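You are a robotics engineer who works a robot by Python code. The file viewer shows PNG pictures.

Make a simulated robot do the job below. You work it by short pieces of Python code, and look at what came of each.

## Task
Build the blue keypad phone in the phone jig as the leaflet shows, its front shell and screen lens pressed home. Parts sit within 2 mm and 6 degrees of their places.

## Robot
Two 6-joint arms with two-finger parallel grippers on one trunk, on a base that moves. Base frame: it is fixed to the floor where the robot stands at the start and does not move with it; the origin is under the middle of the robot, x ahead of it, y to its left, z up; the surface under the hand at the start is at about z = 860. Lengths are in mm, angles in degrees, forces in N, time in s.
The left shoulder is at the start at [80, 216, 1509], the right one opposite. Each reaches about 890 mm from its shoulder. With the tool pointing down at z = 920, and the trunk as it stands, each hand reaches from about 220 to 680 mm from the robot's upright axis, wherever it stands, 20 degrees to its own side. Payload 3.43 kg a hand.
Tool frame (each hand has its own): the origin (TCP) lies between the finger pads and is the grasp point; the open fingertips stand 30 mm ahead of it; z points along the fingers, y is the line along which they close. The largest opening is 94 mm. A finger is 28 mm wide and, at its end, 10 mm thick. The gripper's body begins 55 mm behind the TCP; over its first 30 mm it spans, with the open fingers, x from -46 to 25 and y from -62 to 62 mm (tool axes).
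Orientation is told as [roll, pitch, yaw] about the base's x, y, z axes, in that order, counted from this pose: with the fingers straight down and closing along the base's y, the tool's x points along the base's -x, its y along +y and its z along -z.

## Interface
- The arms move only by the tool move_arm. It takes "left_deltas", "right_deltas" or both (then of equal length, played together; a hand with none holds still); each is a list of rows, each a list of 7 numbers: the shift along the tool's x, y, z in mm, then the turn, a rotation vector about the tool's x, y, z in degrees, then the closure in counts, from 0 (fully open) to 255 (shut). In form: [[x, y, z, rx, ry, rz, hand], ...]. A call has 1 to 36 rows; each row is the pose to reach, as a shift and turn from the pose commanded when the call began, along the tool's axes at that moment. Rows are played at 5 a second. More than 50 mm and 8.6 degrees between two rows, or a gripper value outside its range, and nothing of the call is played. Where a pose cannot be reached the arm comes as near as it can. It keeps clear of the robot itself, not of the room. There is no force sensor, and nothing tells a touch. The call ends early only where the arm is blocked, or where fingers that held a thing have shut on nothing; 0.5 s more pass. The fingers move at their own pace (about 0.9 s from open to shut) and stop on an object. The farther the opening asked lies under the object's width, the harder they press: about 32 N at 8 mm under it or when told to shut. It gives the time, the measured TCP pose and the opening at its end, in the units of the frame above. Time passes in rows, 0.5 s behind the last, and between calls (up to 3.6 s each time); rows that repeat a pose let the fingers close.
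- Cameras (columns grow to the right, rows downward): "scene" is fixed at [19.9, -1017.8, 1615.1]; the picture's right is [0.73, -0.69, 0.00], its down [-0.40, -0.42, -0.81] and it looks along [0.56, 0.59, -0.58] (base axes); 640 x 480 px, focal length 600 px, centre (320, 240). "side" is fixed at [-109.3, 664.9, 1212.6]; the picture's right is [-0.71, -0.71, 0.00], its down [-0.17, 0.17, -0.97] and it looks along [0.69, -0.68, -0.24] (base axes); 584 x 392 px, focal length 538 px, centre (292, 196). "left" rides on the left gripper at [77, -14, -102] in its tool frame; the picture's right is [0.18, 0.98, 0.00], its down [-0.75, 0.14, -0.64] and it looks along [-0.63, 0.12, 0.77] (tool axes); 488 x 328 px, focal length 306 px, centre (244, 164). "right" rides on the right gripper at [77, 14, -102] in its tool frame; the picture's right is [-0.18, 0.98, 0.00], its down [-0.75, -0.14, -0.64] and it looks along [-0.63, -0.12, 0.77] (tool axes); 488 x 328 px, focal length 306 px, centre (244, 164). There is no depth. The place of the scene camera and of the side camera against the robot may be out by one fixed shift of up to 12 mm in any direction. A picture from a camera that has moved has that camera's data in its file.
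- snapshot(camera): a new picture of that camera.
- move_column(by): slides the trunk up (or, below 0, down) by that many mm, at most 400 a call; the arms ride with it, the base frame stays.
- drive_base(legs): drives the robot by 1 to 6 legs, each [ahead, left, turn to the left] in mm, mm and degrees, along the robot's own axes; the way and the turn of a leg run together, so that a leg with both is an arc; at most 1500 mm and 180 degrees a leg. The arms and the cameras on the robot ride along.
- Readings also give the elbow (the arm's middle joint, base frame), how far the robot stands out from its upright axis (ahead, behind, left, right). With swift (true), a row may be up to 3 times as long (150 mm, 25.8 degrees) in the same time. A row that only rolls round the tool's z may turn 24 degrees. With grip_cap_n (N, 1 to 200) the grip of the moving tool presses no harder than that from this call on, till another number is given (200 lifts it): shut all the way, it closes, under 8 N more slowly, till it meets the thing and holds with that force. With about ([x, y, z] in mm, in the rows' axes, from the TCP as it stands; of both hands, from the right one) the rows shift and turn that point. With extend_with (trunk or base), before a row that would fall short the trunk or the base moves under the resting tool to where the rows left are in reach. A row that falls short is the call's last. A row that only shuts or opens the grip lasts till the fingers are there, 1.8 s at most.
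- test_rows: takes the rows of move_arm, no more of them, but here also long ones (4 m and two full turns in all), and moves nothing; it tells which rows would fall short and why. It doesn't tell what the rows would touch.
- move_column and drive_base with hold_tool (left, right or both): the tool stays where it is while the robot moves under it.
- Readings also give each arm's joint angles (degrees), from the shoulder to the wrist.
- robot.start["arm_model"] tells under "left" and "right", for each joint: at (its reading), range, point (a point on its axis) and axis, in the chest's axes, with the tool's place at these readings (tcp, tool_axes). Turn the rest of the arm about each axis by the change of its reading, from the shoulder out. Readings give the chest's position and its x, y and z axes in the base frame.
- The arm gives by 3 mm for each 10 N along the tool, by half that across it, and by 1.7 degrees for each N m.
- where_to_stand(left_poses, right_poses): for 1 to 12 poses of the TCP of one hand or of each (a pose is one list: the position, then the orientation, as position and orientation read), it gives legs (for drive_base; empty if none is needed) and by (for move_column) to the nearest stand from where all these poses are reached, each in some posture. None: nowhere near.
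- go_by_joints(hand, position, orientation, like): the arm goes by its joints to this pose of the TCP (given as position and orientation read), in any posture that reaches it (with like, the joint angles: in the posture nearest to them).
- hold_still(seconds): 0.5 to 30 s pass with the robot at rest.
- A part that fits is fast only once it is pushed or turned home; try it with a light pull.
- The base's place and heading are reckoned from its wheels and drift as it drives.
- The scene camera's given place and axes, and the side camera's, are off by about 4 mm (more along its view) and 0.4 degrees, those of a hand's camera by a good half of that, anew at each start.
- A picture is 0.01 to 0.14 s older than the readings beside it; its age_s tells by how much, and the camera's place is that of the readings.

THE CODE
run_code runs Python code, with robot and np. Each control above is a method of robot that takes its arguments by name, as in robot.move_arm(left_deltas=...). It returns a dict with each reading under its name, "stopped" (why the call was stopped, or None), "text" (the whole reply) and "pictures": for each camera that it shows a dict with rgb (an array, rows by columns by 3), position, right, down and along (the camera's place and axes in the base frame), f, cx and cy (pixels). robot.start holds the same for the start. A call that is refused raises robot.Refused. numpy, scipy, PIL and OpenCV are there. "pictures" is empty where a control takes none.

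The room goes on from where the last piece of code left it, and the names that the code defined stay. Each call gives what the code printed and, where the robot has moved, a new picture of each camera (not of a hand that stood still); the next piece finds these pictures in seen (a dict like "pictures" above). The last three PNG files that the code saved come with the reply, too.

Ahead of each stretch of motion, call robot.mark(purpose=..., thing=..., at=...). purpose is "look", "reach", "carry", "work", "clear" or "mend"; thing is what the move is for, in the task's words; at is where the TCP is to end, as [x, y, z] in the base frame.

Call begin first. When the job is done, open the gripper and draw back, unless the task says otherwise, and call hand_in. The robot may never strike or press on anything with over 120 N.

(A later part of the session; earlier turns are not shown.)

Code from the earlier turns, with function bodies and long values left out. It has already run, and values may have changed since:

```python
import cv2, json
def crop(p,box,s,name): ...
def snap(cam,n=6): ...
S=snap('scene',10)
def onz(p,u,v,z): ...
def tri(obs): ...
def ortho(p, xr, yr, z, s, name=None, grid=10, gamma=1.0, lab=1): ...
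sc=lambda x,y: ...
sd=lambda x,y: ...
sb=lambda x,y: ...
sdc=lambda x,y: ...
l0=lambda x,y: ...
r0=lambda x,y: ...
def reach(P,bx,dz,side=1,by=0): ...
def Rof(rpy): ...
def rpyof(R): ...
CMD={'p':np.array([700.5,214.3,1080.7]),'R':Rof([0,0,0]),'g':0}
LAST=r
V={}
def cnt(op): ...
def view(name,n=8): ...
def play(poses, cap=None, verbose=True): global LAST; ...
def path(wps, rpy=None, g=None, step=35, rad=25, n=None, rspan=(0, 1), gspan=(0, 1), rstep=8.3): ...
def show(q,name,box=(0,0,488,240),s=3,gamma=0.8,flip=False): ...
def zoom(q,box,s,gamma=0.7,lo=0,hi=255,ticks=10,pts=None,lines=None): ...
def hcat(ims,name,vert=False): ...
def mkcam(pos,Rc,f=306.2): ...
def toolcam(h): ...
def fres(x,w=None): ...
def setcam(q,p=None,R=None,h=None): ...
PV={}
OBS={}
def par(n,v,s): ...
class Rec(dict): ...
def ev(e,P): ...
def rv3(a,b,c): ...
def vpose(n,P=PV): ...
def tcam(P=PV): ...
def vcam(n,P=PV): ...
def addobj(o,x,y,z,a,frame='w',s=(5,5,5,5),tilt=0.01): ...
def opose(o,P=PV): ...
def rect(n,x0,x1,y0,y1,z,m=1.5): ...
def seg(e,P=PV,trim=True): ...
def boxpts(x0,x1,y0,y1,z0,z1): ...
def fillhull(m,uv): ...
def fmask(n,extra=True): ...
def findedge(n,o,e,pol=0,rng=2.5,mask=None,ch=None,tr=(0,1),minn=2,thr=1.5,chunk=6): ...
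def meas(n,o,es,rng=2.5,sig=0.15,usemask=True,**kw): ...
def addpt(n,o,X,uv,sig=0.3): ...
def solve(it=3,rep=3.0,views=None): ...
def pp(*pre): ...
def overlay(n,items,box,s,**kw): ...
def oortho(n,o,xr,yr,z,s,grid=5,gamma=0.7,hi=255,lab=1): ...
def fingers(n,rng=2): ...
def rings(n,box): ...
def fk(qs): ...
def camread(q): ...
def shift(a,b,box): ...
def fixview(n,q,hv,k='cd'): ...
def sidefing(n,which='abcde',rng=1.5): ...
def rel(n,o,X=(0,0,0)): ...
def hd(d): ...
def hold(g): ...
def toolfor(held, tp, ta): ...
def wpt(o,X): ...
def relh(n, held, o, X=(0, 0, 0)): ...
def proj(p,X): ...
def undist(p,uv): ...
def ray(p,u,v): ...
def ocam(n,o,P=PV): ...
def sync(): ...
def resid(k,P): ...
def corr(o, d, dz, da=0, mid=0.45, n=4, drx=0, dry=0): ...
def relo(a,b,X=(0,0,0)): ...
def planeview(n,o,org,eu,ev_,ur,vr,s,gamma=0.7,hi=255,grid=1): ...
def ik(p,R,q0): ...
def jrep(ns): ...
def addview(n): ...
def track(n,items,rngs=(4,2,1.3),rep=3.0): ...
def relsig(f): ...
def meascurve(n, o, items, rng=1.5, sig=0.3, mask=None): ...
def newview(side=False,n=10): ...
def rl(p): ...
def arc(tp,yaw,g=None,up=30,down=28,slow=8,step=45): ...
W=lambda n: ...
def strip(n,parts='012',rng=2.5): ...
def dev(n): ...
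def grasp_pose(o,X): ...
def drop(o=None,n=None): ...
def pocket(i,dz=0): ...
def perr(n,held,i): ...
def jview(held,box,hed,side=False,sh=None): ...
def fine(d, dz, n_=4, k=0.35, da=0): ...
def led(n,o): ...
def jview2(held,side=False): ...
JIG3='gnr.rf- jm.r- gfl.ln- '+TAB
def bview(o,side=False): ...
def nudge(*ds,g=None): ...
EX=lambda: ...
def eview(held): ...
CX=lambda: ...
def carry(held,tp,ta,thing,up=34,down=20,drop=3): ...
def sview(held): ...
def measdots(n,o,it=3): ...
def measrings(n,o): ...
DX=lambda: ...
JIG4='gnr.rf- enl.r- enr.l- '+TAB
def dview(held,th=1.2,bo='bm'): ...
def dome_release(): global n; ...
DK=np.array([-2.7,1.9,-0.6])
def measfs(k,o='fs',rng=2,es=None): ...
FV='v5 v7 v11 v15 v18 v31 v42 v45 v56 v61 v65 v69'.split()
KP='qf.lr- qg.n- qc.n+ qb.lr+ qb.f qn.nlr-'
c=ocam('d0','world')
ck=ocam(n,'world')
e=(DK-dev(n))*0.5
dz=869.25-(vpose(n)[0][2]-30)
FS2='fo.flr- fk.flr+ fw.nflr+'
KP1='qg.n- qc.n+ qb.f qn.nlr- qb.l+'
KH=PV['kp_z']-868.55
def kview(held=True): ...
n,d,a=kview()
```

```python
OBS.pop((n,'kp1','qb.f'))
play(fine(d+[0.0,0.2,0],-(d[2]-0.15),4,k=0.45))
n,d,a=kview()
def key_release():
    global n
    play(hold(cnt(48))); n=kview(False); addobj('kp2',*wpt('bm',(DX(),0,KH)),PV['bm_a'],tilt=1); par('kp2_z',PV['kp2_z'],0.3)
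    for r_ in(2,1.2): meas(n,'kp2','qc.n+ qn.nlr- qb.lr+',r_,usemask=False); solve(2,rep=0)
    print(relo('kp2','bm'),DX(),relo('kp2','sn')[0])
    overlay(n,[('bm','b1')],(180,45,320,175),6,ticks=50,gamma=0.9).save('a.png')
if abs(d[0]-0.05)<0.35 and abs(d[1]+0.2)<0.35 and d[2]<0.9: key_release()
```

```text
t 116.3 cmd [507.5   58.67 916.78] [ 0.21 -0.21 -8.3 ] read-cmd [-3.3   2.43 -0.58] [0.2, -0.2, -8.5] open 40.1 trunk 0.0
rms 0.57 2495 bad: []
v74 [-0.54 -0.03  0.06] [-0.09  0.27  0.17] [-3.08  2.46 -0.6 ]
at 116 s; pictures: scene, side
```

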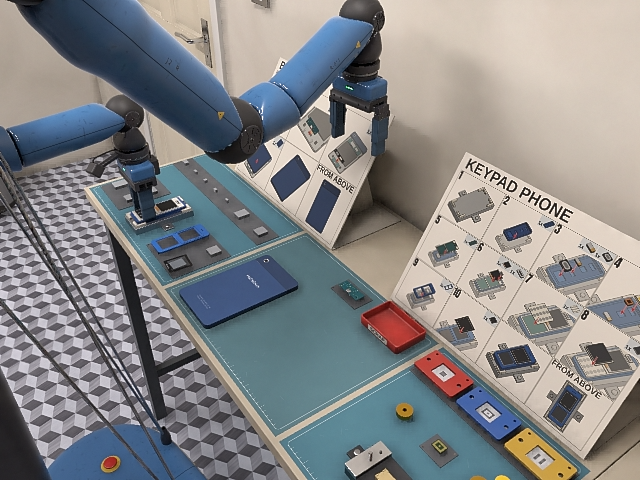

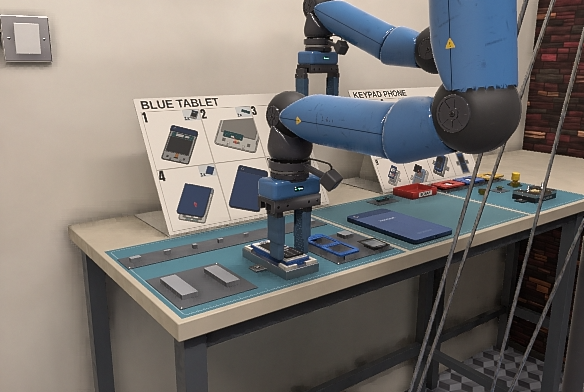

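```python
play(nudge((0.45,-0.05,0.25),(0.55,-0.05,0.2),(0.55,-0.05,0.15)))
n,d,a=kview()
if -0.25<d[0]<0.5 and abs(d[1]+0.2)<0.4 and d[2]<0.9: key_release()
```

```text
t 117.0 cmd [508.04  58.54 916.93] [ 0.21 -0.21 -8.3 ] read-cmd [-1.74  0.46  0.77] [0.2, -0.2, -8.5] open 40.1 trunk 0.0
rms 0.57 2507 bad: []
v75 [ 0.61 -0.55  0.4 ] [-0.04  0.45  0.19] [-2.48  1.86 -0.45]
at 117 s; pictures: scene, side
```

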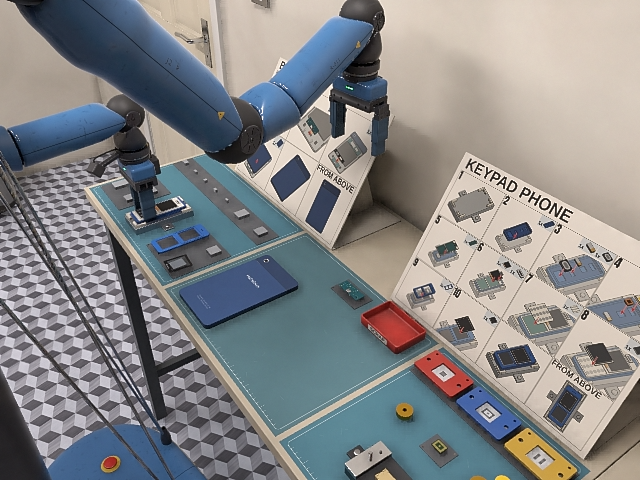

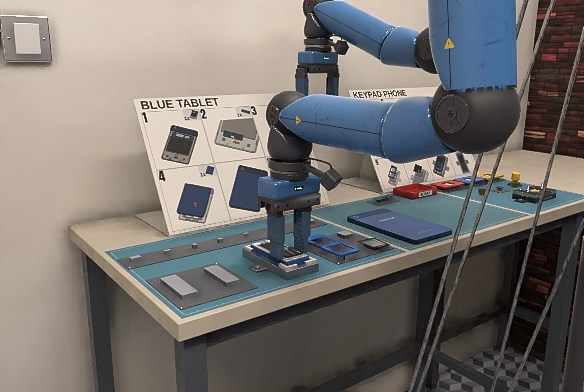

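```python
addobj('s3',*opose('sn')[0],PV['sn_a'],s=(0.6,0.6,0.05,0.3),tilt=0.03)
for k in('v61','v65','v66','v69','v73','v74',n):
    meas(k,'s3','so.n- si.n+',1.3); meas(k,'s3','so.lr-',1.3,ch=(-0.7,-0.2,1))
solve(views=[n]); print(relo('s3','sn'),relo('bm','s3')); d,a=relh(n,'kp1','s3',(0,0,-KH)); d[0]-=(PV['F_a']+PV['F_b'])/2; print(d,a)
if abs(d[0])<0.45 and abs(d[1])<0.45: key_release()
```

```text
rms 0.58 2531 bad: []
(array([-0.32,  0.32, -0.07]), array([ 0.01, -0.01, -0.09])) (array([0.11, 0.39, 1.13]), array([-0.01,  0.09, -0.14]))
[ 0.5  -0.08  1.61] [-0.06  0.53  0.03]
at 117 s; pictures: none, as the robot has not moved
```

```python
play(nudge((-0.3,0.05,-0.1),(-0.35,0.05,-0.15),(-0.35,0.05,-0.2)))
n,d,a=kview(); meas(n,'s3','so.n- si.n+',1.3); solve(1,rep=0)
d,a=relh(n,'kp1','s3',(0,0,-KH)); d[0]-=(PV['F_a']+PV['F_b'])/2; print(d,a)
if -0.5<d[0]<0.4 and -0.35<d[1]<0.55: key_release()
```

```text
t 117.7 cmd [507.7   58.64 916.73] [ 0.21 -0.21 -8.3 ] read-cmd [-1.3   0.36  0.77] [0.2, -0.2, -8.5] open 40.1 trunk 0.0
rms 0.58 2543 bad: []
v76 [ 0.74 -0.52  0.22] [-0.04  0.55  0.19] [-1.98  1.73 -0.44]
[ 0.61 -0.05  1.43] [-0.05  0.64  0.05]
at 118 s; pictures: scene, side
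```

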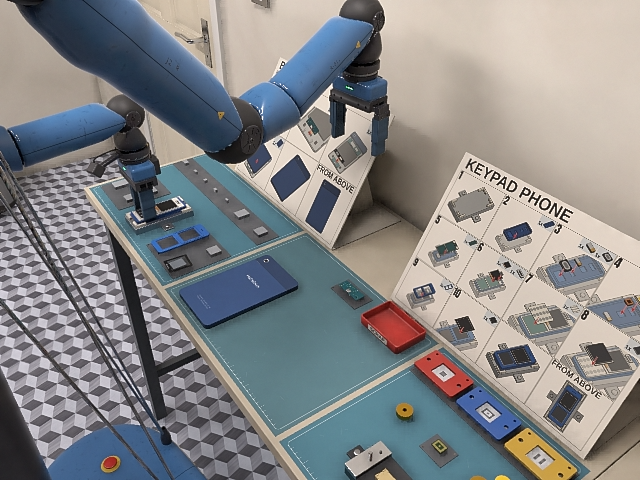

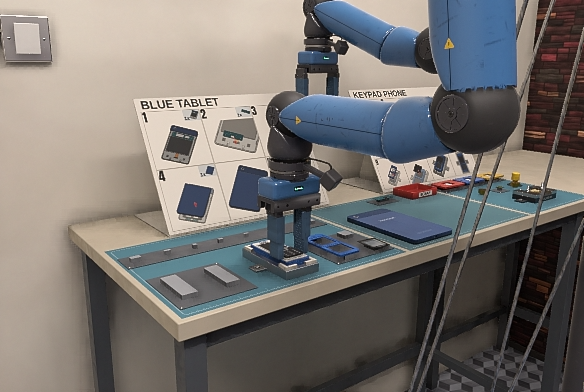

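```python
for k in('v74','v75','v76'): drop('kp1',k)
drop(n='v76'); par('kp1_ry',0,0.25); par('kp1_rx',0,0.25)
def kview(held=True):
    n=newview(); V[n]['occ']=[('kp1',(-20,20,-20,20,-5,0))] if held else [('bm',(-50,-9,-20,20,0,5.5))]
    track(n,[('bm','bo.n-'),('sc2','ci.flr+'),('jig',JIG4),('s3','so.n-')],(3,1.5,1.2))
    if held:
        d,a=relh(n,'kp1','s3',(0,0,-KH)); d[0]-=(PV['F_a']+PV['F_b'])/2; print(n,d,a,dev(n),shift(V['v73'],V[n],(215,85,275,140))); return n,d,a
    return n
play(nudge((-0.3,0.0,0.1),(-0.3,0.0,0.05),(-0.3,0,0)))
n,d,a=kview()
if -0.5<d[0]<0.4 and -0.35<d[1]<0.55: key_release()
```

```text
t 118.4 cmd [507.4   58.69 916.73] [ 0.21 -0.21 -8.3 ] read-cmd [-2.1   3.11 -0.53] [0.1, -0.2, -8.5] open 40.1 trunk 0.0
rms 0.58 2527 bad: []
v77 [0.21 0.62 0.94] [0.04 0.01 0.03] [-2.13  2.46 -0.75] (array([-0., -0.], dtype=float32), 0.9999526623379877)
at 118 s; pictures: scene, side
```

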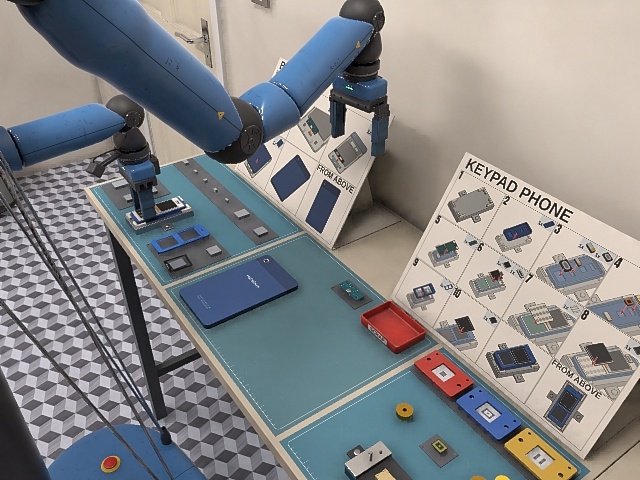

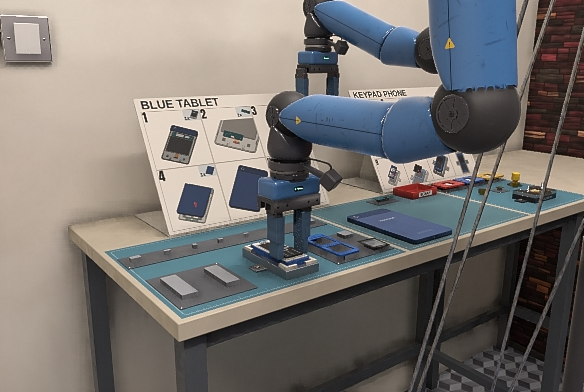

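```python
key_release()
```

```text
t 119.2 cmd [507.4   58.69 916.73] [ 0.21 -0.21 -8.3 ] read-cmd [-1.8   3.21 -0.93] [0.1, -0.2, -8.5] open 47.6 trunk 0.0
rms 0.58 2534 bad: []
(array([-29.99,  -0.21,   5.15]), array([-0.21,  0.69, -0.13])) -29.34189875550381 [-30.19   0.62   6.24]
at 119 s; pictures: scene, left, side, a.png
```

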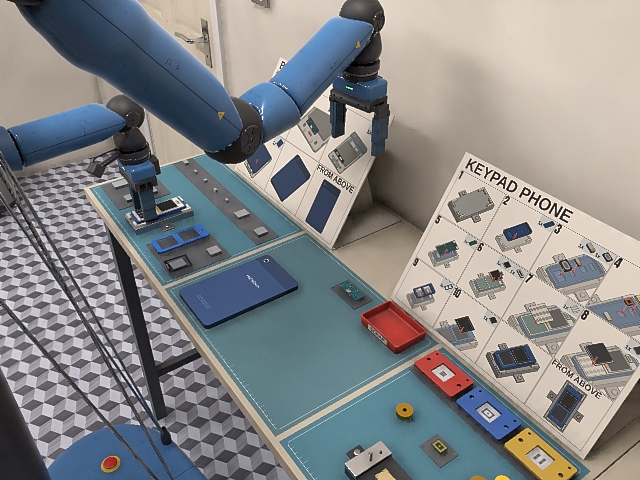

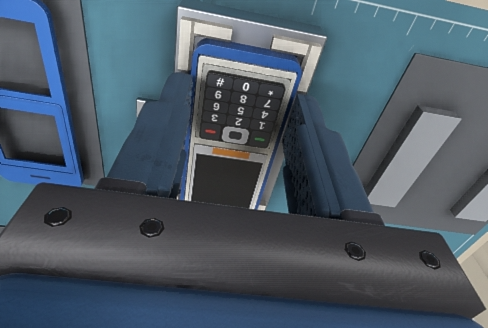

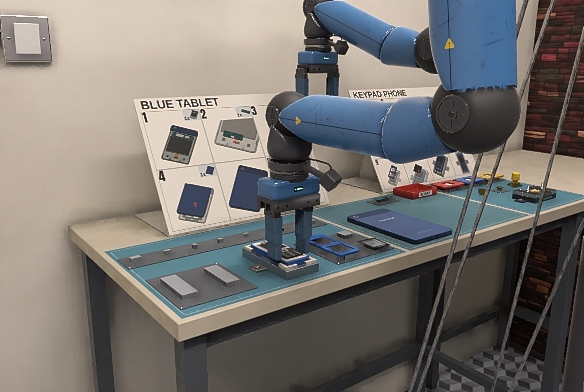

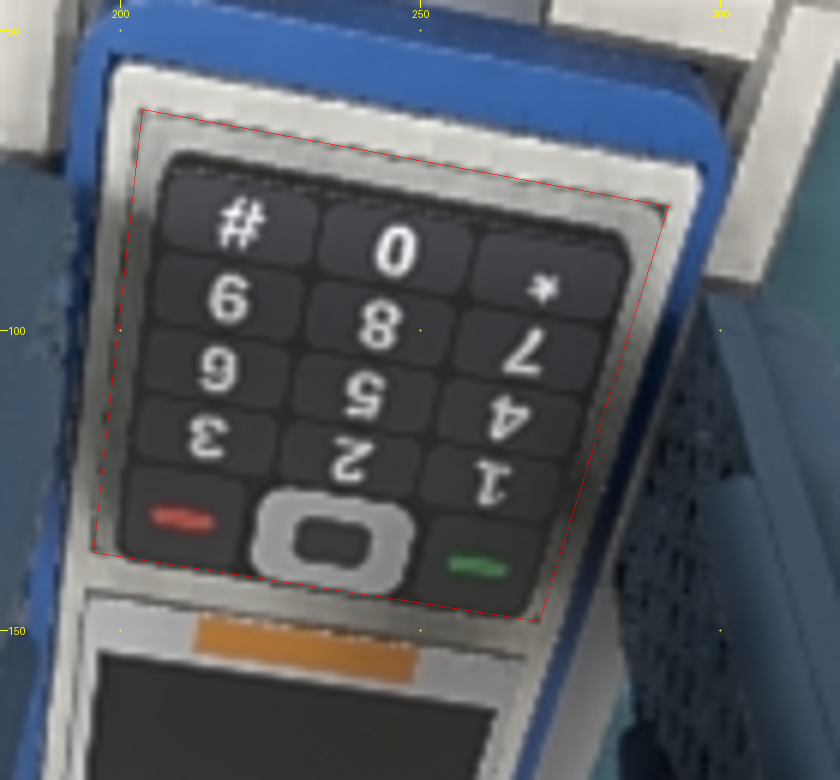

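```python
n78=n
DK=np.array([-3.0,2.0,-0.6])
tp=wpt('fs',(0,0,30-2.2)); robot.mark(purpose="reach",thing="front shell",at=rl(tp))
play(arc(tp-DK,PV['fs_a']+0.15,cnt(58),up=26,down=32,slow=8,step=40))
n=newview(True,16)
for r_ in(3,2,1.2): measfs(n,rng=r_,es='fo.flr- fk.nflr+ fw.nflr+'); meas(n,'jig','tr.n- tr.fr gnr.f- gfr.rf- enl.r- enr.l-',r_); solve(2,rep=0)
solve(1,views=[n]); print(n,rel(n,'fs'),dev(n)); pp('fs','F')
overlay(n,[('fs','fo'),('bm','bo')],(100,0,488,220),3.4,ticks=50,gamma=0.8).save('a.png')
zoom(V['d'+n[1:]],(240,228,325,280),13,gamma=0.8).save('b.png')
```

```text
t 121.2 cmd [519.82 -59.57 901.45] [ 0.    0.   -8.42] read-cmd [-3.42  0.97  0.75] [0.4, 0.2, -8.4] open 59.0 trunk 0.0
rms 0.58 2554 bad: [('v79', 'fs', 'fo.f', [0.1, 0.8])]
v79 (array([-0.48, -0.09,  2.01]), array([-0.39, -0.36, -0.11])) [-2.46  1.87 -0.26]
fs_x=516.73(0.22) fs_y=-57.50(0.15) fs_z=873.21(0.14) fs_a=-8.57(0.05)
F_L=58.11(0.15) F_W=24.94(0.03) F_a=-47.68(0.19) F_b=-10.48(0.17) F_w=18.63(0.03) F_c=0.99(0.16) F_e=38.43(0.15) F_w2=17.80(0.03) F_H=4.50(1.50) F_t=1.50(1.50) F_rn=-6.80(1.50) F_rf=44.00(1.50) F_rw=22.30(1.50)
at 121 s; pictures: scene, left, side, a.png, b.png
```

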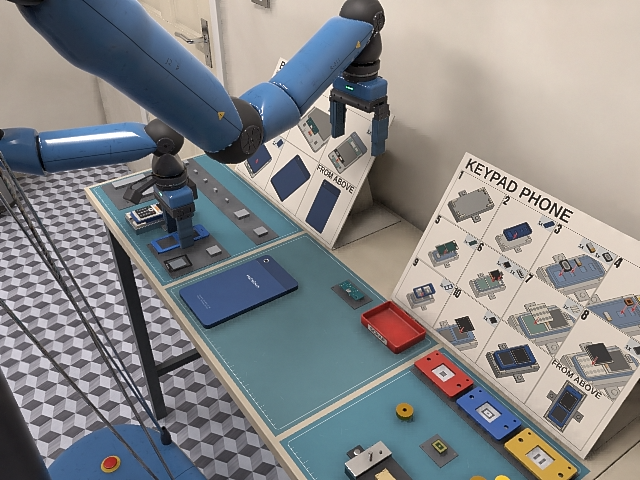

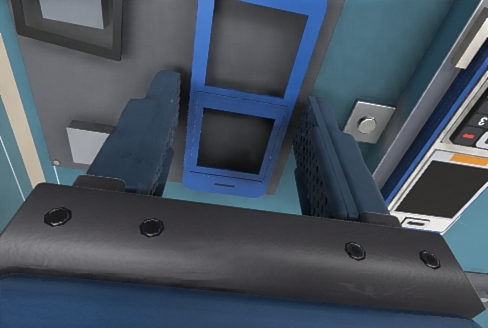

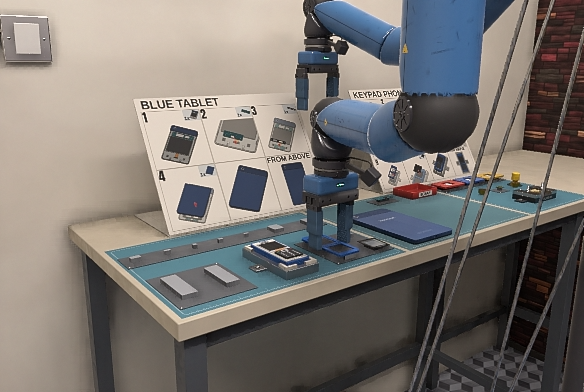

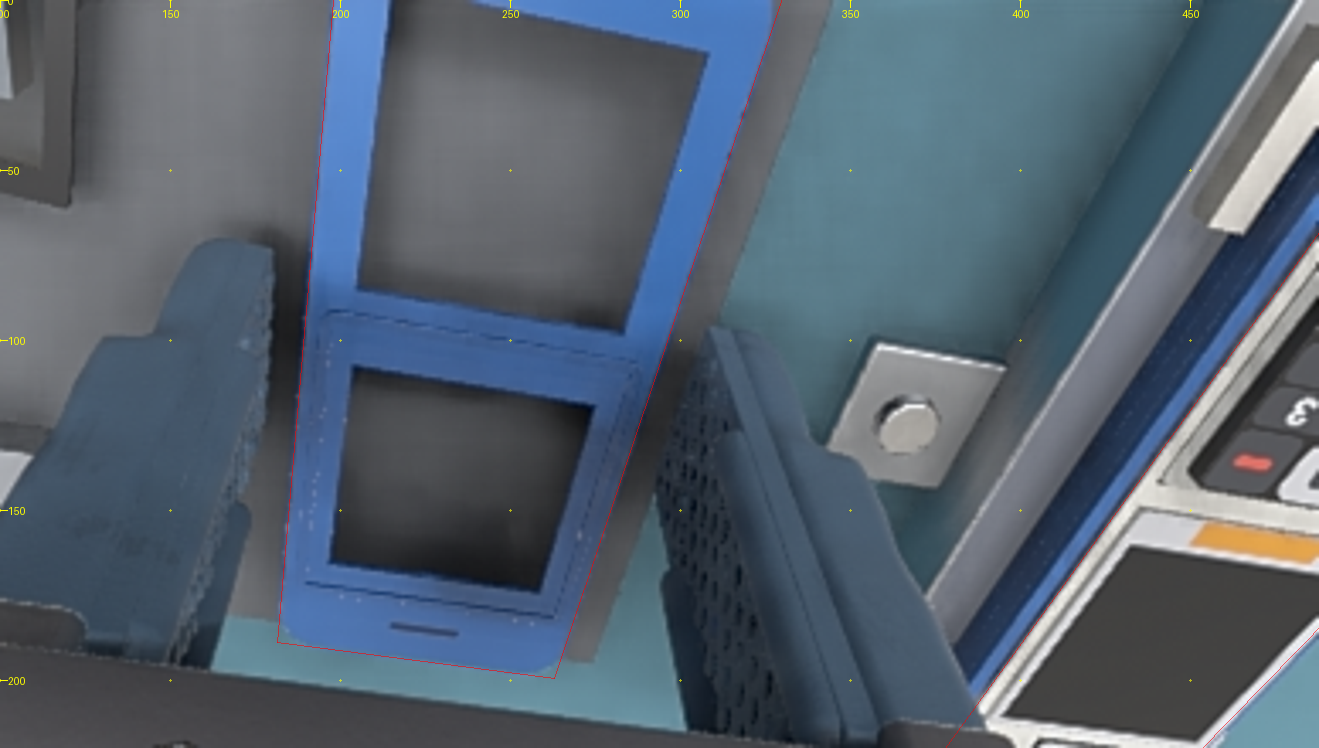

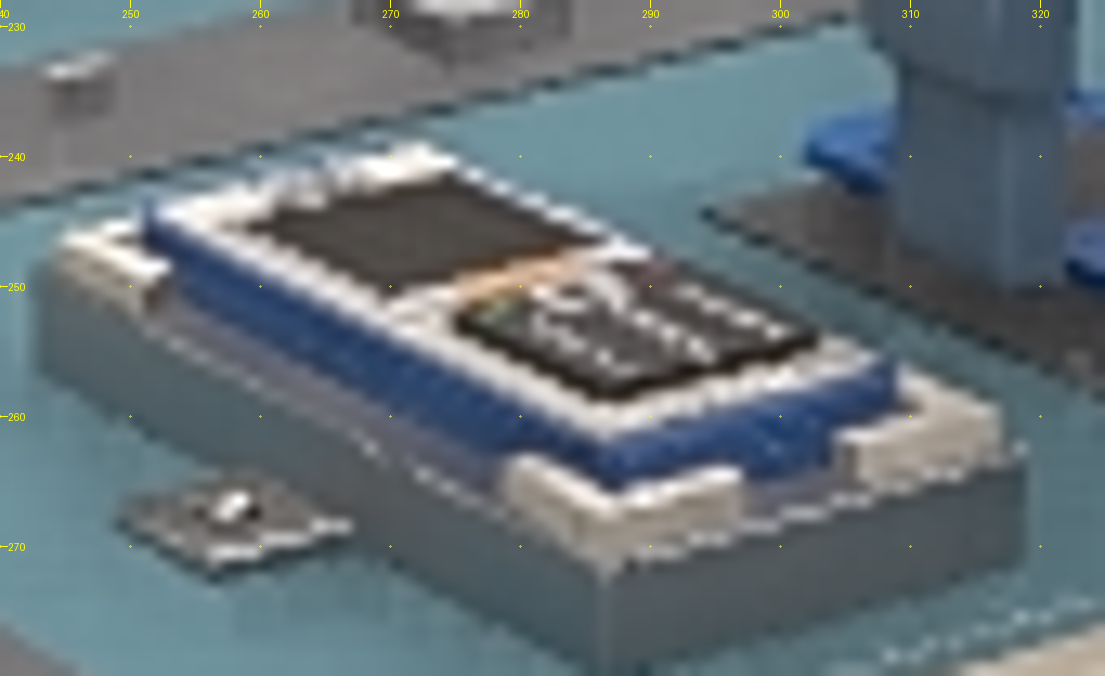

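```python
def redkey(k,o):
    E=('Q_kx','Q_ky',0); u,v=proj(ocam(k,o),seg((E,))[0]); u0,v0=int(u)-10,int(v)-7; a=V[k]['f32'][v0:v0+15,u0:u0+21]
    y=a[...,0]-a[...,1]; w=np.clip(y/y.max()-0.25,0,1); yy,xx=np.mgrid[:a.shape[0],:a.shape[1]]
    uv=(u0+.5+(w*xx).sum()/w.sum(),v0+.5+(w*yy).sum()/w.sum()); addpt(k,o,E,uv,0.2); return np.array(uv)-[u,v]
par('Q_kx',12.9,2); par('Q_ky',-12.9,2); par('Q_L',20.3,0.3); par('kp_z',873,2); par('kp2_z',PV['kp2_z']-1,3); par('kp2_rx',0,0.5); par('kp2_ry',0,0.5); par('kp1_z',3.5,2)
track(n,[('sc2','ci.nfr+'),('bm','bo.r-')],(2,1.2),rep=0)
print([redkey(k,o) for k,o in(('v70','kp'),('v71','kp'),(n78,'kp2'),(n,'kp2'))]); solve(5,views=[n,n78])
meas(n,'kp2','qc.r+',1.5); solve(2,views=[n]); print(relo('kp2','bm'),DX(),relo('kp2','s3'),relo('bm','s3'),relo('sc2','bm')[0]); pp('kp','kp2','Q')
overlay(n,[('bm','b1')],(430,90,488,165),11,ticks=50,gamma=1.2).save('a.png')
```

```text
[array([ 0.34, -0.24]), array([ 0.41, -0.27]), array([ 0.41, -0.4 ]), array([ 0.42, -0.27])]
rms 0.58 2562 bad: [('v79', 'fs', 'fo.f', [0.1, 0.7])]
rms 0.58 2563 bad: [('v79', 'fs', 'fo.f', [0.1, 0.7])]
(array([-29.39,  -0.11,   3.95]), array([-0.02,  0.22, -0.13])) -29.3519066102262 (array([-29.3 ,   0.35,   5.15]), array([-0.04,  0.32, -0.26])) (array([0.09, 0.39, 1.15]), array([-0.02,  0.1 , -0.13])) [17.72 -0.07  1.37]
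kp_x=549.55(0.27) kp_y=-133.61(0.21) kp_z=873.44(0.38) kp_a=-4.29(0.12)
kp2_x=505.56(0.16) kp2_y=60.91(0.11) kp2_z=889.38(0.18) kp2_a=-8.67(0.20) kp2_rx=-0.04(0.41) kp2_ry=0.32(0.36)
Q_l=18.13(0.05) Q_w=18.00(1.50) Q_h=3.16(0.12) Q_L=20.31(0.06) Q_nx=13.03(1.06) Q_nl=5.07(1.06) Q_nw=6.61(0.03) Q_kx=12.76(0.09) Q_ky=-12.76(0.07)
at 121 s; pictures: a.png
```

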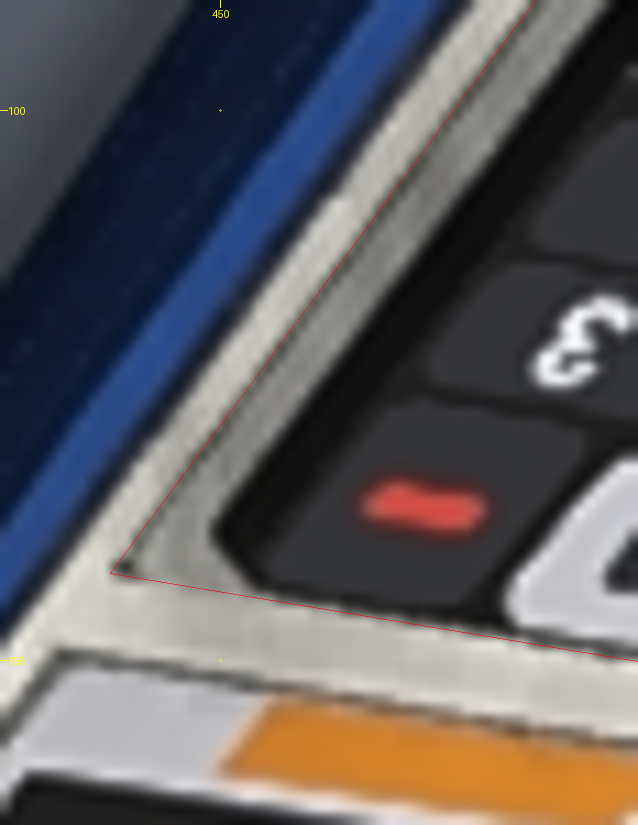

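```python
OBS.pop((n,'fs','fo.f'),None)
play(hold(255),cap=30)
n=newview(); d,a=rel('v79','fs'); addobj('f1',d[0],0.08,d[2],0,'t',tilt=1.5)
FS3='fk.nflr+ fw.nflr+'
def heldfs(n,o,rngs=(2.5,1.2),es='fo.lr- '+FS3):
    for r_ in rngs: measfs(n,o,r_,es); solve(2,rep=0)
heldfs(n,'f1'); pp('f1')
assert 47<LAST['left_opening']<51 and abs(PV['f1_ry'])<2 and abs(PV['f1_rx'])<2
DJ=np.array([-2.6,2.1,-0.4])
carry('f1',wpt('s3',(0,0.2,4.6+7.5)),PV['s3_a']-0.08,"front shell",up=44,down=14,drop=7.5)
def fview(o):
    n=newview(True); addobj(o,*opose('f1')[0],0,'t',tilt=1.5); V[n]['occ']=[(o,(-58,58,-25,25,-4.5,0))]
    heldfs(n,o,es=FS3); track(n,[('jig',JIG3)],(3,1.5,1.2)); d,a=relh(n,o,'s3'); print(n,'top',d,a,dev(n)); pp(o); return n,d,a
n,d,a=fview('f2')
overlay(n,[('f2','fk fw'),('kp2','qb'),('jig','gfl tl tr')],(130,0,370,220),4,ticks=50,gamma=0.8).save('a.png')
```

```text
t 122.4 cmd [519.82 -59.57 901.45] [ 0.    0.   -8.42] read-cmd [-3.22  3.47  1.05] [0.0, -0.1, -8.4] open 49.7 trunk 0.0
f1_x=-0.33(0.21) f1_y=-0.00(0.05) f1_z=2.25(0.19) f1_a=-0.12(0.07) f1_rx=0.30(0.40) f1_ry=-0.07(0.15)
t 124.4 cmd [537.51  54.48 924.48] [-0.21 -0.05 -8.19] read-cmd [-3.21  1.82 -1.58] [0.0, -0.1, -8.4] open 49.7 trunk 0.0
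rms 0.58 2585 bad: []
v81 top [ 0.02  0.29 10.88] [ 0.28  0.06 -0.18] [-2.62  1.96 -1.94]
f2_x=-0.37(0.21) f2_y=0.07(0.05) f2_z=2.57(0.22) f2_a=-0.07(0.08) f2_rx=0.27(0.40) f2_ry=0.07(0.18)
at 124 s; pictures: scene, left, side, a.png
```

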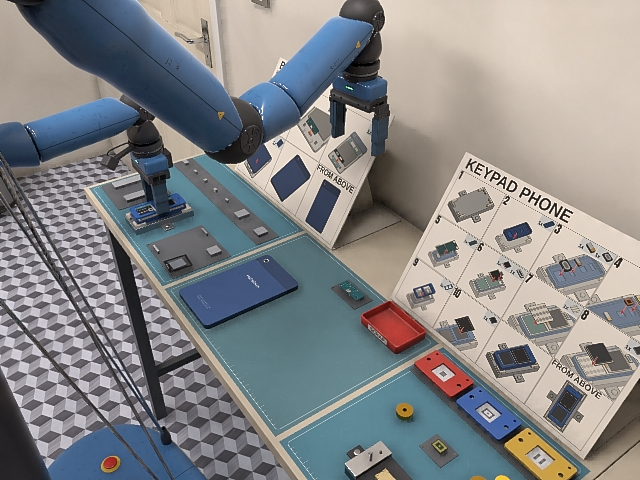

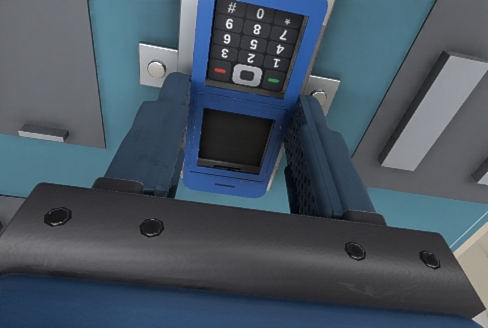

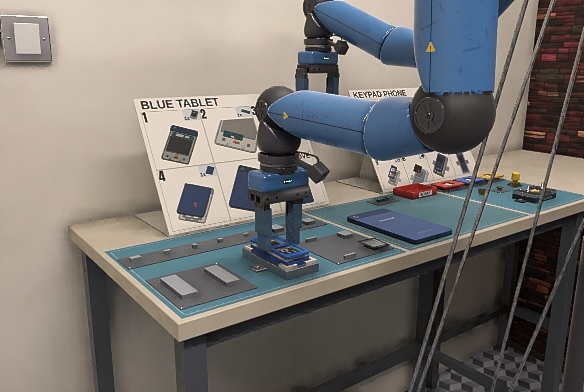

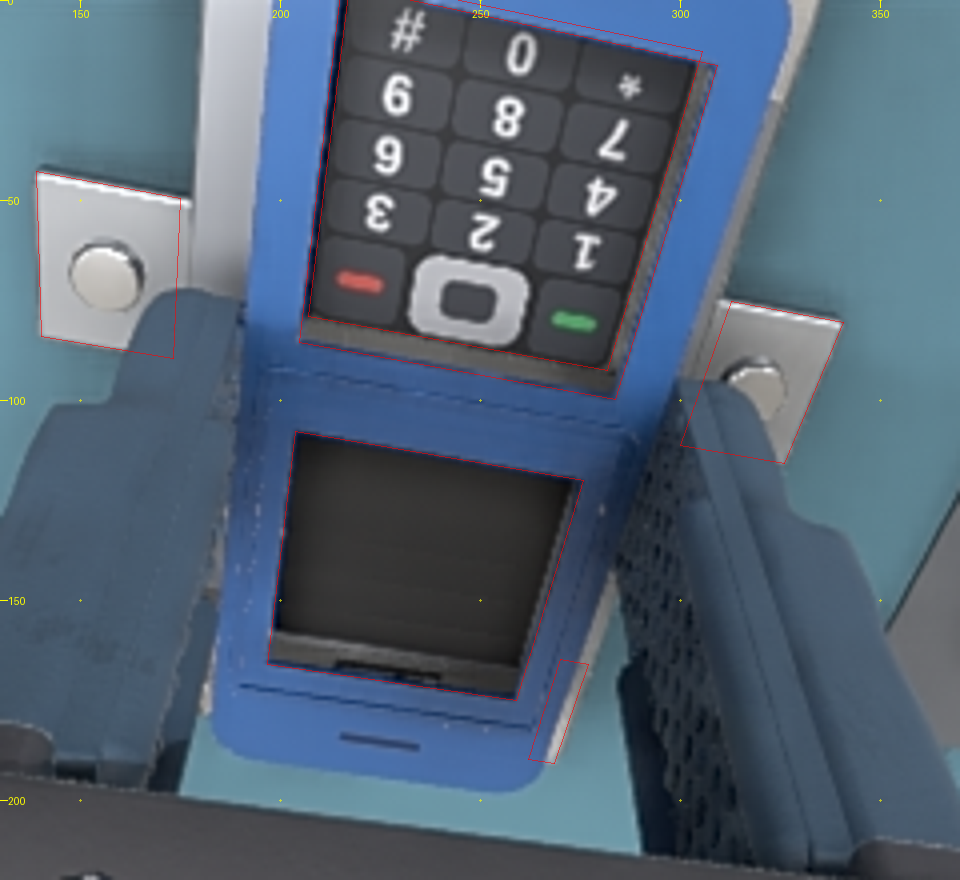

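```python
SH='s3'; Rs=opose(SH)[1]
def fview(o):
    n=newview(True); addobj(o,*opose('f2')[0],0,'t',tilt=1.5); V[n]['occ']=[(o,(-58,58,-25,25,-4.5,0))]
    heldfs(n,o,es=FS3); track(n,[('jig',JIG3)],(3,1.5,1.2),rep=0); meas(n,'kp2','qn.nlr-',1.5,usemask=False); redkey(n,'kp2'); solve(2,views=[n])
    d,a=relh(n,o,'s3'); print(n,'top',d,a,dev(n)); pp(o); return n,d,a
play(fine(d-[-0.05,0.25,0],-(d[2]-6.7),5,k=0.45))
n,d,a=fview('f3')
```

```text
t 125.9 cmd [537.43  54.38 919.61] [-0.21 -0.05 -8.19] read-cmd [-3.33  2.62 -1.21] [0.0, -0.1, -8.4] open 49.7 trunk 0.0
rms 0.58 2602 bad: [('v82', 'f3', 'fk.f', [-0.6, -0.5])]
v82 top [ 0.17 -0.12  6.81] [ 0.4  -0.6  -0.24] [-2.64  1.7  -0.65]
f3_x=-0.20(0.21) f3_y=0.03(0.05) f3_z=2.09(0.22) f3_a=-0.12(0.08) f3_rx=0.39(0.45) f3_ry=-0.49(0.19)
at 126 s; pictures: scene, left, side
```

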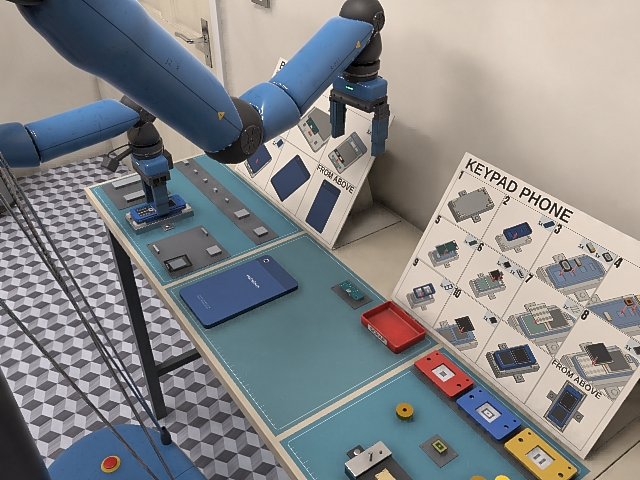

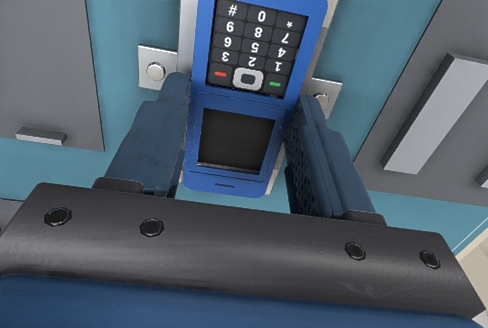

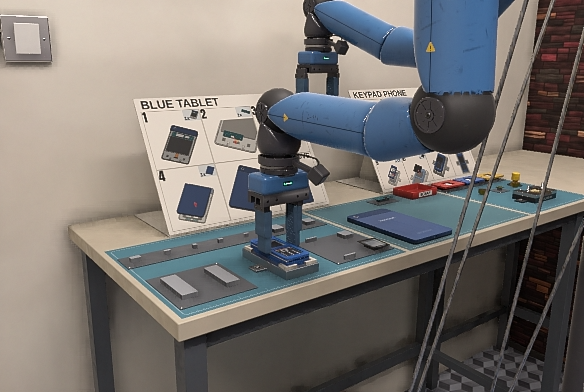

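```python
def slip(a,b): return [shift(V[a],V[b],bx)[0] for bx in((208,179,242,192),(215,93,280,108))]
print(slip('v81','v82'),slip('v80','v81'))
drop('f3')
def fview():
    n=newview(True); V[n]['occ']=[('f2',(-58,58,-25,25,-4.5,0))]
    track(n,[('jig',JIG3)],(3,1.5,1.2)); d,a=relh(n,'f2','s3'); print(n,'top',d,a,dev(n),'slip',slip('v81',n)); return n,d,a
solve(1,rep=0); print(relh(n,'f2','s3'))
play(nudge((-0.05,0.25,-0.5),(-0.05,0.25,-1.2),(-0.05,0.25,-1.9),(-0.05,0.25,-2.5)))
n,d,a=fview()
hcat([overlay(n,[('kp2','qb')],(170,0,340,205),4,ticks=50,gamma=0.7),zoom(V['d'+n[1:]],(262,235,322,280),12,gamma=0.7)],'a.png')
```

```text
Traceback (most recent call last):
  File "code104", line 3, in <module>
    print(slip('v81','v82'),slip('v80','v81'))
                            ~~~~^^^^^^^^^^^^^
  File "code104", line 2, in slip
    def slip(a,b): return [shift(V[a],V[b],bx)[0] for bx in((208,179,242,192),(215,93,280,108))]
                           ~~~~~^^^^^^^^^^^^^^
  File "code15", line 4, in shift
    W=np.eye(2,3,dtype=np.float32); cc,W=cv2.findTransformECC(f(a),f(b),W,cv2.MOTION_TRANSLATION); return W[:,2],cc
                                         ~~~~~~~~~~~~~~~~~~~~^^^^^^^^^^^^^^^^^^^^^^^^^^^^^^^^^^^^
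cv2.error: OpenCV(4.12.0) /io/opencv/modules/video/src/ecc.cpp:589: error: (-7:Iterations do not converge) The algorithm stopped before its convergence. The correlation is going to be minimized. Images may be uncorrelated or non-overlapped in function 'findTransformECC'
at 126 s; pictures: none, as the robot has not moved
```

```python
def slip(a,b):
    o=[]
    for bx in((208,179,242,192),(215,93,280,108)):
        try:
            def f(x):
                g=np.log(V[x]['f32'].mean(2)+5); g=cv2.GaussianBlur(g,(0,0),0.7)-cv2.GaussianBlur(g,(0,0),2.5); return np.ascontiguousarray(g[bx[1]:bx[3],bx[0]:bx[2]])
            cc,Wm=cv2.findTransformECC(f(a),f(b),np.eye(2,3,dtype=np.float32),cv2.MOTION_TRANSLATION); o.append(np.round(Wm[:,2],2).tolist())
        except Exception as e: o.append(None)
    return str(np.array([x if x else [9,9] for x in o]).ravel())
print(slip('v81','v82'),slip('v80','v81'))
drop('f3')
def fview():
    n=newview(True); V[n]['occ']=[('f2',(-58,58,-25,25,-4.5,0))]
    track(n,[('jig',JIG3)],(3,1.5,1.2)); d,a=relh(n,'f2','s3'); print(n,'top',d,a,dev(n),'slip',slip('v81',n)); return n,d,a
solve(1,rep=0); print(relh(n,'f2','s3'))
play(nudge((-0.05,0.25,-0.5),(-0.05,0.25,-1.2),(-0.05,0.25,-1.9),(-0.05,0.25,-2.5)))
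n,d,a=fview()
hcat([overlay(n,[('kp2','qb')],(170,0,340,205),4,ticks=50,gamma=0.7),zoom(V['d'+n[1:]],(262,235,322,280),12,gamma=0.7)],'a.png')
```

```text
[-0.03 -0.02  1.63 -0.36] [-0.08  0.   12.98  2.93]
(array([ 0.  , -0.08,  7.3 ]), array([ 0.27, -0.04, -0.19]))
t 126.8 cmd [537.42  54.64 917.11] [-0.21 -0.05 -8.19] read-cmd [-3.42  1.66  0.29] [0.0, -0.1, -8.4] open 49.7 trunk 0.0
rms 0.58 2599 bad: []
v83 top [-0.39  0.46  5.33] [ 0.25  0.01 -0.18] [-2.93  2.04 -0.11] slip [-0.   -0.03  0.06  0.21]
at 127 s; pictures: scene, side, a.png
```

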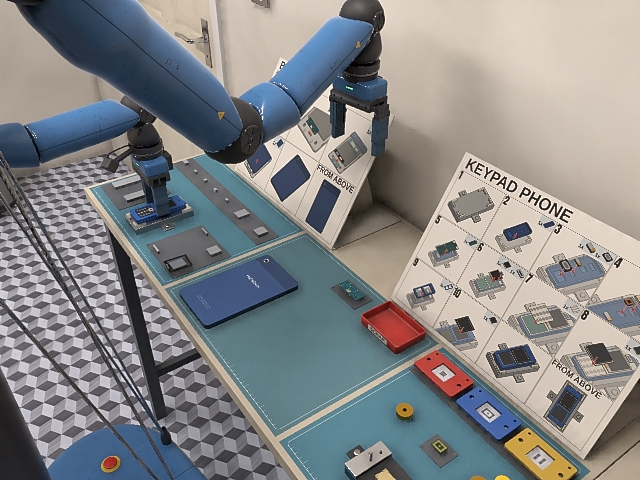

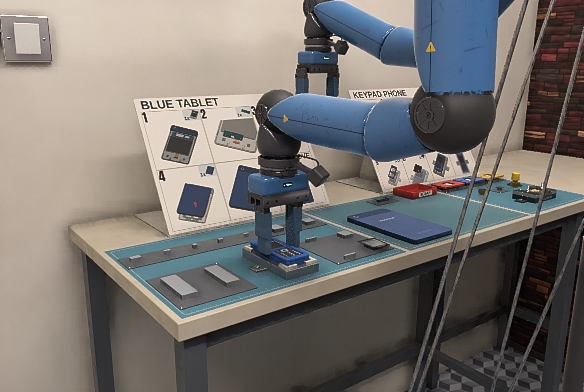

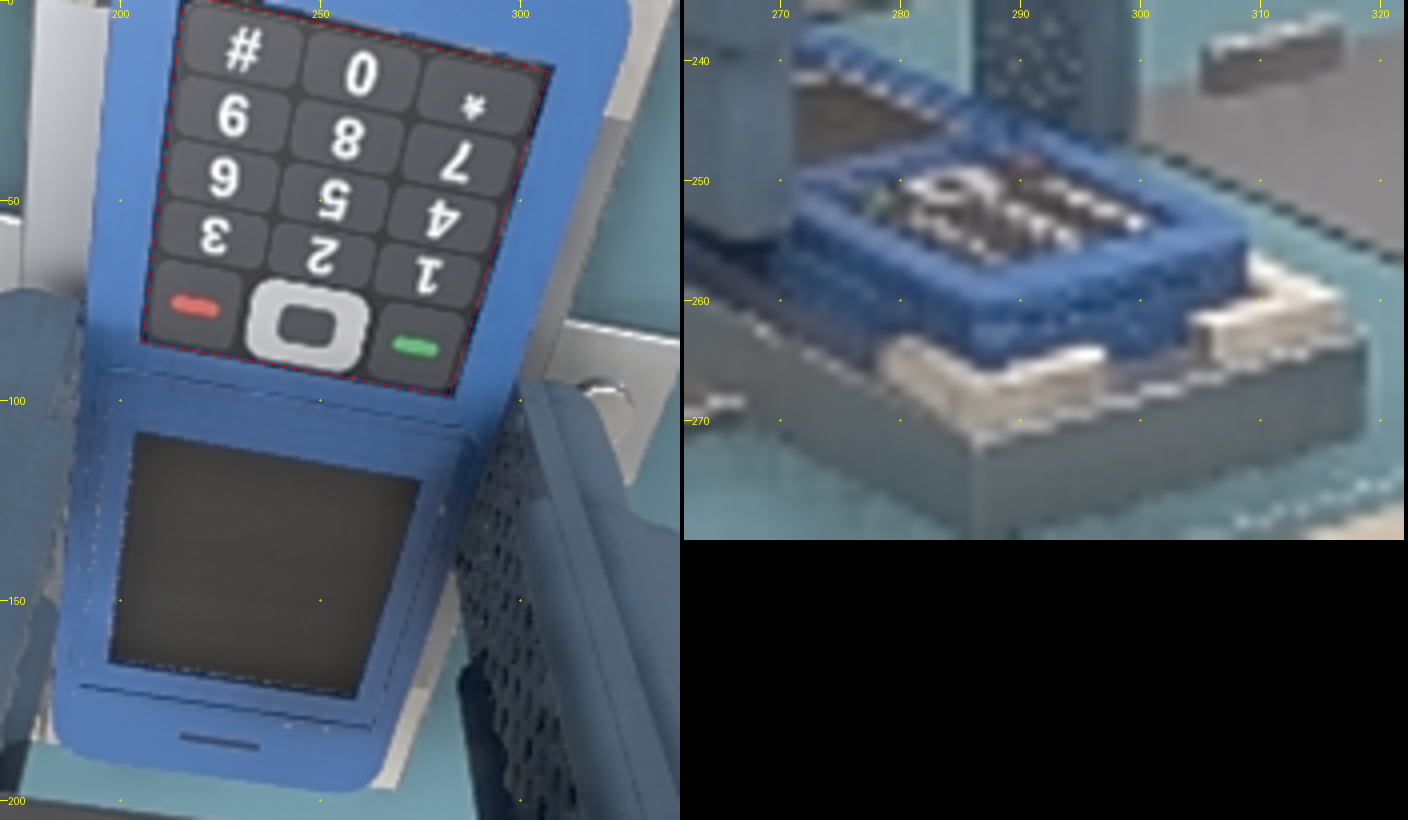

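```python
robot.mark(purpose="work",thing="front shell",at=rl(vpose(n)[0]-[0,0,1.5]))
play(nudge((0.25,-0.2,-0.6),(0.25,-0.2,-1.5),(0.25,-0.2,-2.4),(0.25,-0.2,-3.0)))
n,d,a=fview()
```

```text
t 127.8 cmd [537.64  54.4  914.11] [-0.21 -0.05 -8.19] read-cmd [-2.54  2.6   3.19] [-0.1, -0.3, -8.4] open 49.7 trunk 0.0
rms 0.58 2605 bad: []
v84 top [-0.18 -0.15  4.39] [ 0.12 -0.05 -0.15] [-3.06  1.71  1.94] slip [ 0.01 -0.01  0.61  0.25]
at 128 s; pictures: scene, side
```

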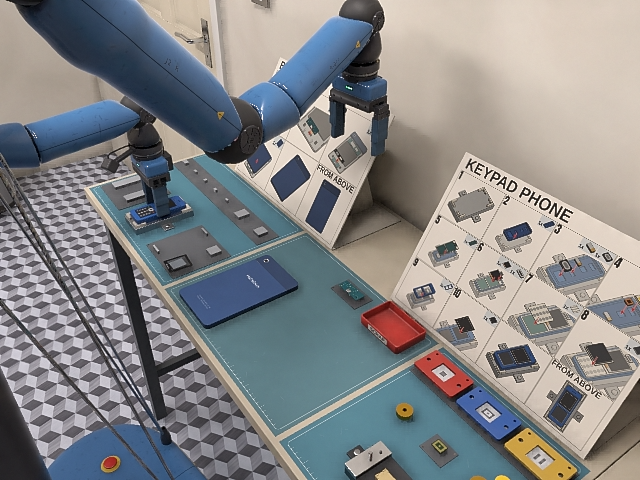

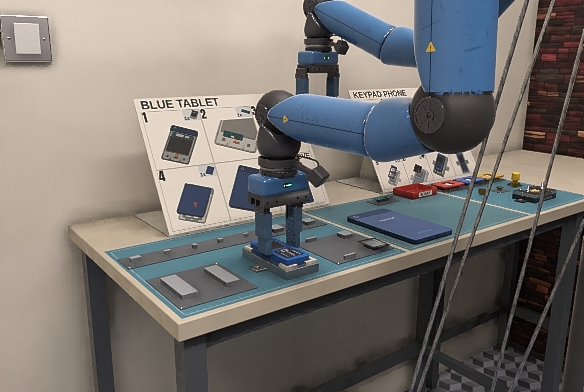

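```python
play(nudge((0,0,-1.5),(0,0,-3.2),(0,0,-5),(0,0,-6.5),(0,0,-6.8)))
if not LAST['stopped']: n,d,a=fview()
```

```text
t 128.9 cmd [537.64  54.4  907.31] [-0.21 -0.05 -8.19] read-cmd [-2.54  2.5   9.69] [0.0, -0.2, -8.5] open 49.7 trunk 0.0
rms 0.58 2611 bad: []
v85 top [-0.17 -0.12  4.17] [ 0.31 -0.02 -0.17] [-3.04  1.65  8.53] slip [-0.01  0.21  0.83  0.34]
at 129 s; pictures: scene, side
```

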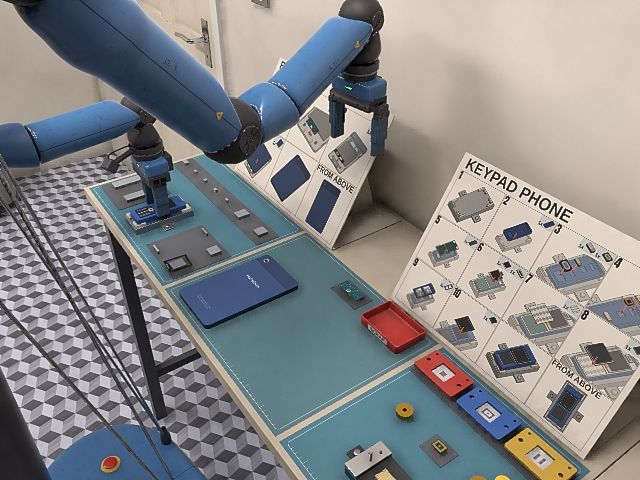

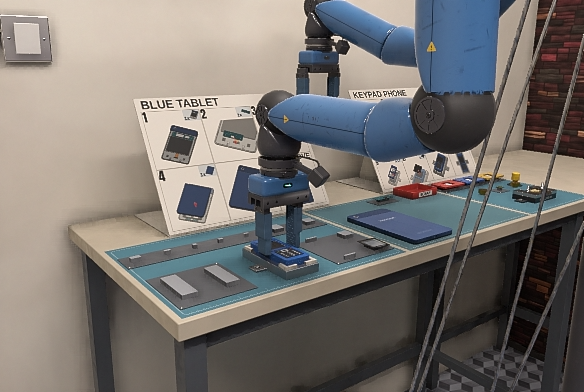

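```python
play(nudge((0,0,3),(0,0,6.5),(0,0,9),(0,0,10.5),(0,0,11.4)))
n,d,a=fview(); print('keys in hand image',shift(V['v85'],V[n],(215,15,290,85))[0])
hcat([zoom(V['d85'],(262,235,322,280),11,gamma=0.7),zoom(V['d'+n[1:]],(262,235,322,280),11,gamma=0.7)],'a.png')
```

```text
t 130.2 cmd [537.64  54.4  918.71] [-0.21 -0.05 -8.19] read-cmd [-3.04  2.    0.59] [0.0, -0.1, -8.5] open 49.7 trunk 0.0
rms 0.58 2617 bad: []
v86 top [-0.2  -0.08  6.26] [ 0.26  0.05 -0.19] [-3.03  1.71 -0.79] slip [-0.02  0.27  0.6   0.33]
keys in hand image [-0.08  0.05]
at 130 s; pictures: scene, side, a.png
```

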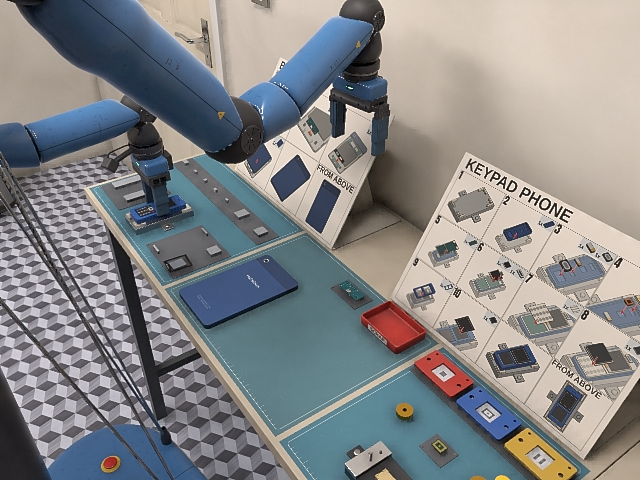

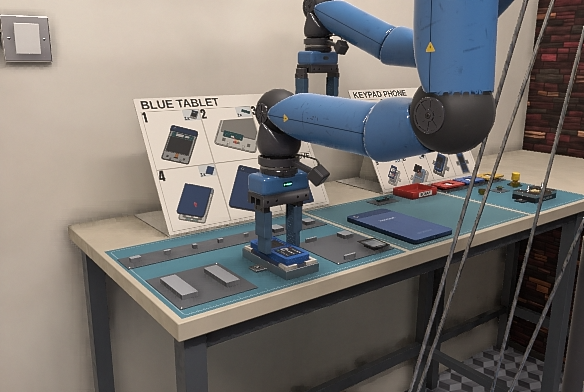

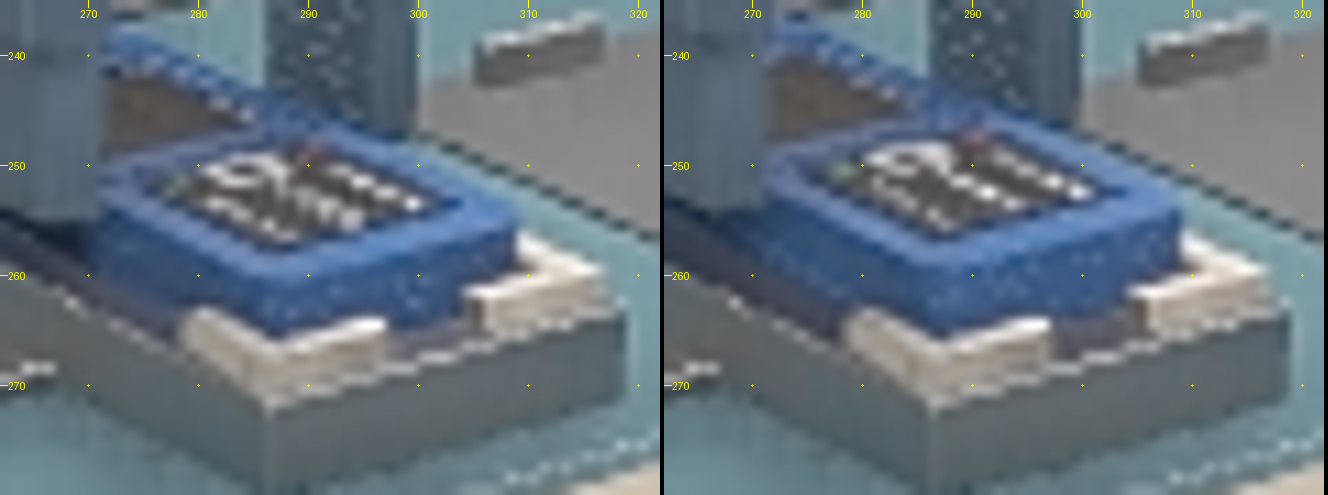

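```python
robot.mark(purpose="clear",thing="front shell",at=rl(vpose(n)[0]-[0,0,2]))
ps=nudge((0.1,-0.1,-1.2),(0.1,-0.1,-2.4),(0.1,-0.1,-2.6)); play(ps+[(ps[-1][0],ps[-1][1],cnt(57))])
n=newview(True,24); V[n]['occ']=[('s3',(-58,58,-25,25,0,4.5))]; track(n,[('jig',JIG3)],(3,1.5,1.2)); V[n]['occ']=[]
addobj('fn',*wpt('s3',(0,0,4.4)),PV['s3_a'],tilt=0.1); par('fn_z',PV['fn_z'],0.2)
for r_ in(2,1.2): measfs(n,'fn',r_,'fo.flr- fk.nlr+ fw.nflr+'); solve(2,rep=0)
print(n,relo('fn','s3'),relo('fn','jig'))
addobj('ln',466.5,-126.5,870,-8.5)
hcat([oortho(k,o,(-14,56),(-28,28),0,10,gamma=1.0,hi=hi_,lab=2) for k,o,hi_ in((n,'fn',150),('v71','fs',220))],'a.png')
hcat([oortho('v79','ln',(-30,32),(-30,30),0,9,gamma=0.7,lab=2),zoom(V['d0'],(352,232,395,256),16),zoom(S,(160,250,196,276),15)],'b.png')
```

```text
t 131.5 cmd [537.72  54.29 916.11] [-0.21 -0.05 -8.19] read-cmd [-1.92  1.61 -0.11] [0.0, -0.1, -8.5] open 57.6 trunk 0.0
rms 0.58 2623 bad: []
v87 (array([-0.08, -0.11,  4.37]), array([ 0.03, -0.05, -0.16])) (array([-0.12,  0.23, 14.27]), array([ 0.03, -0.05, -0.02]))
at 132 s; pictures: scene, left, side, a.png, b.png
```

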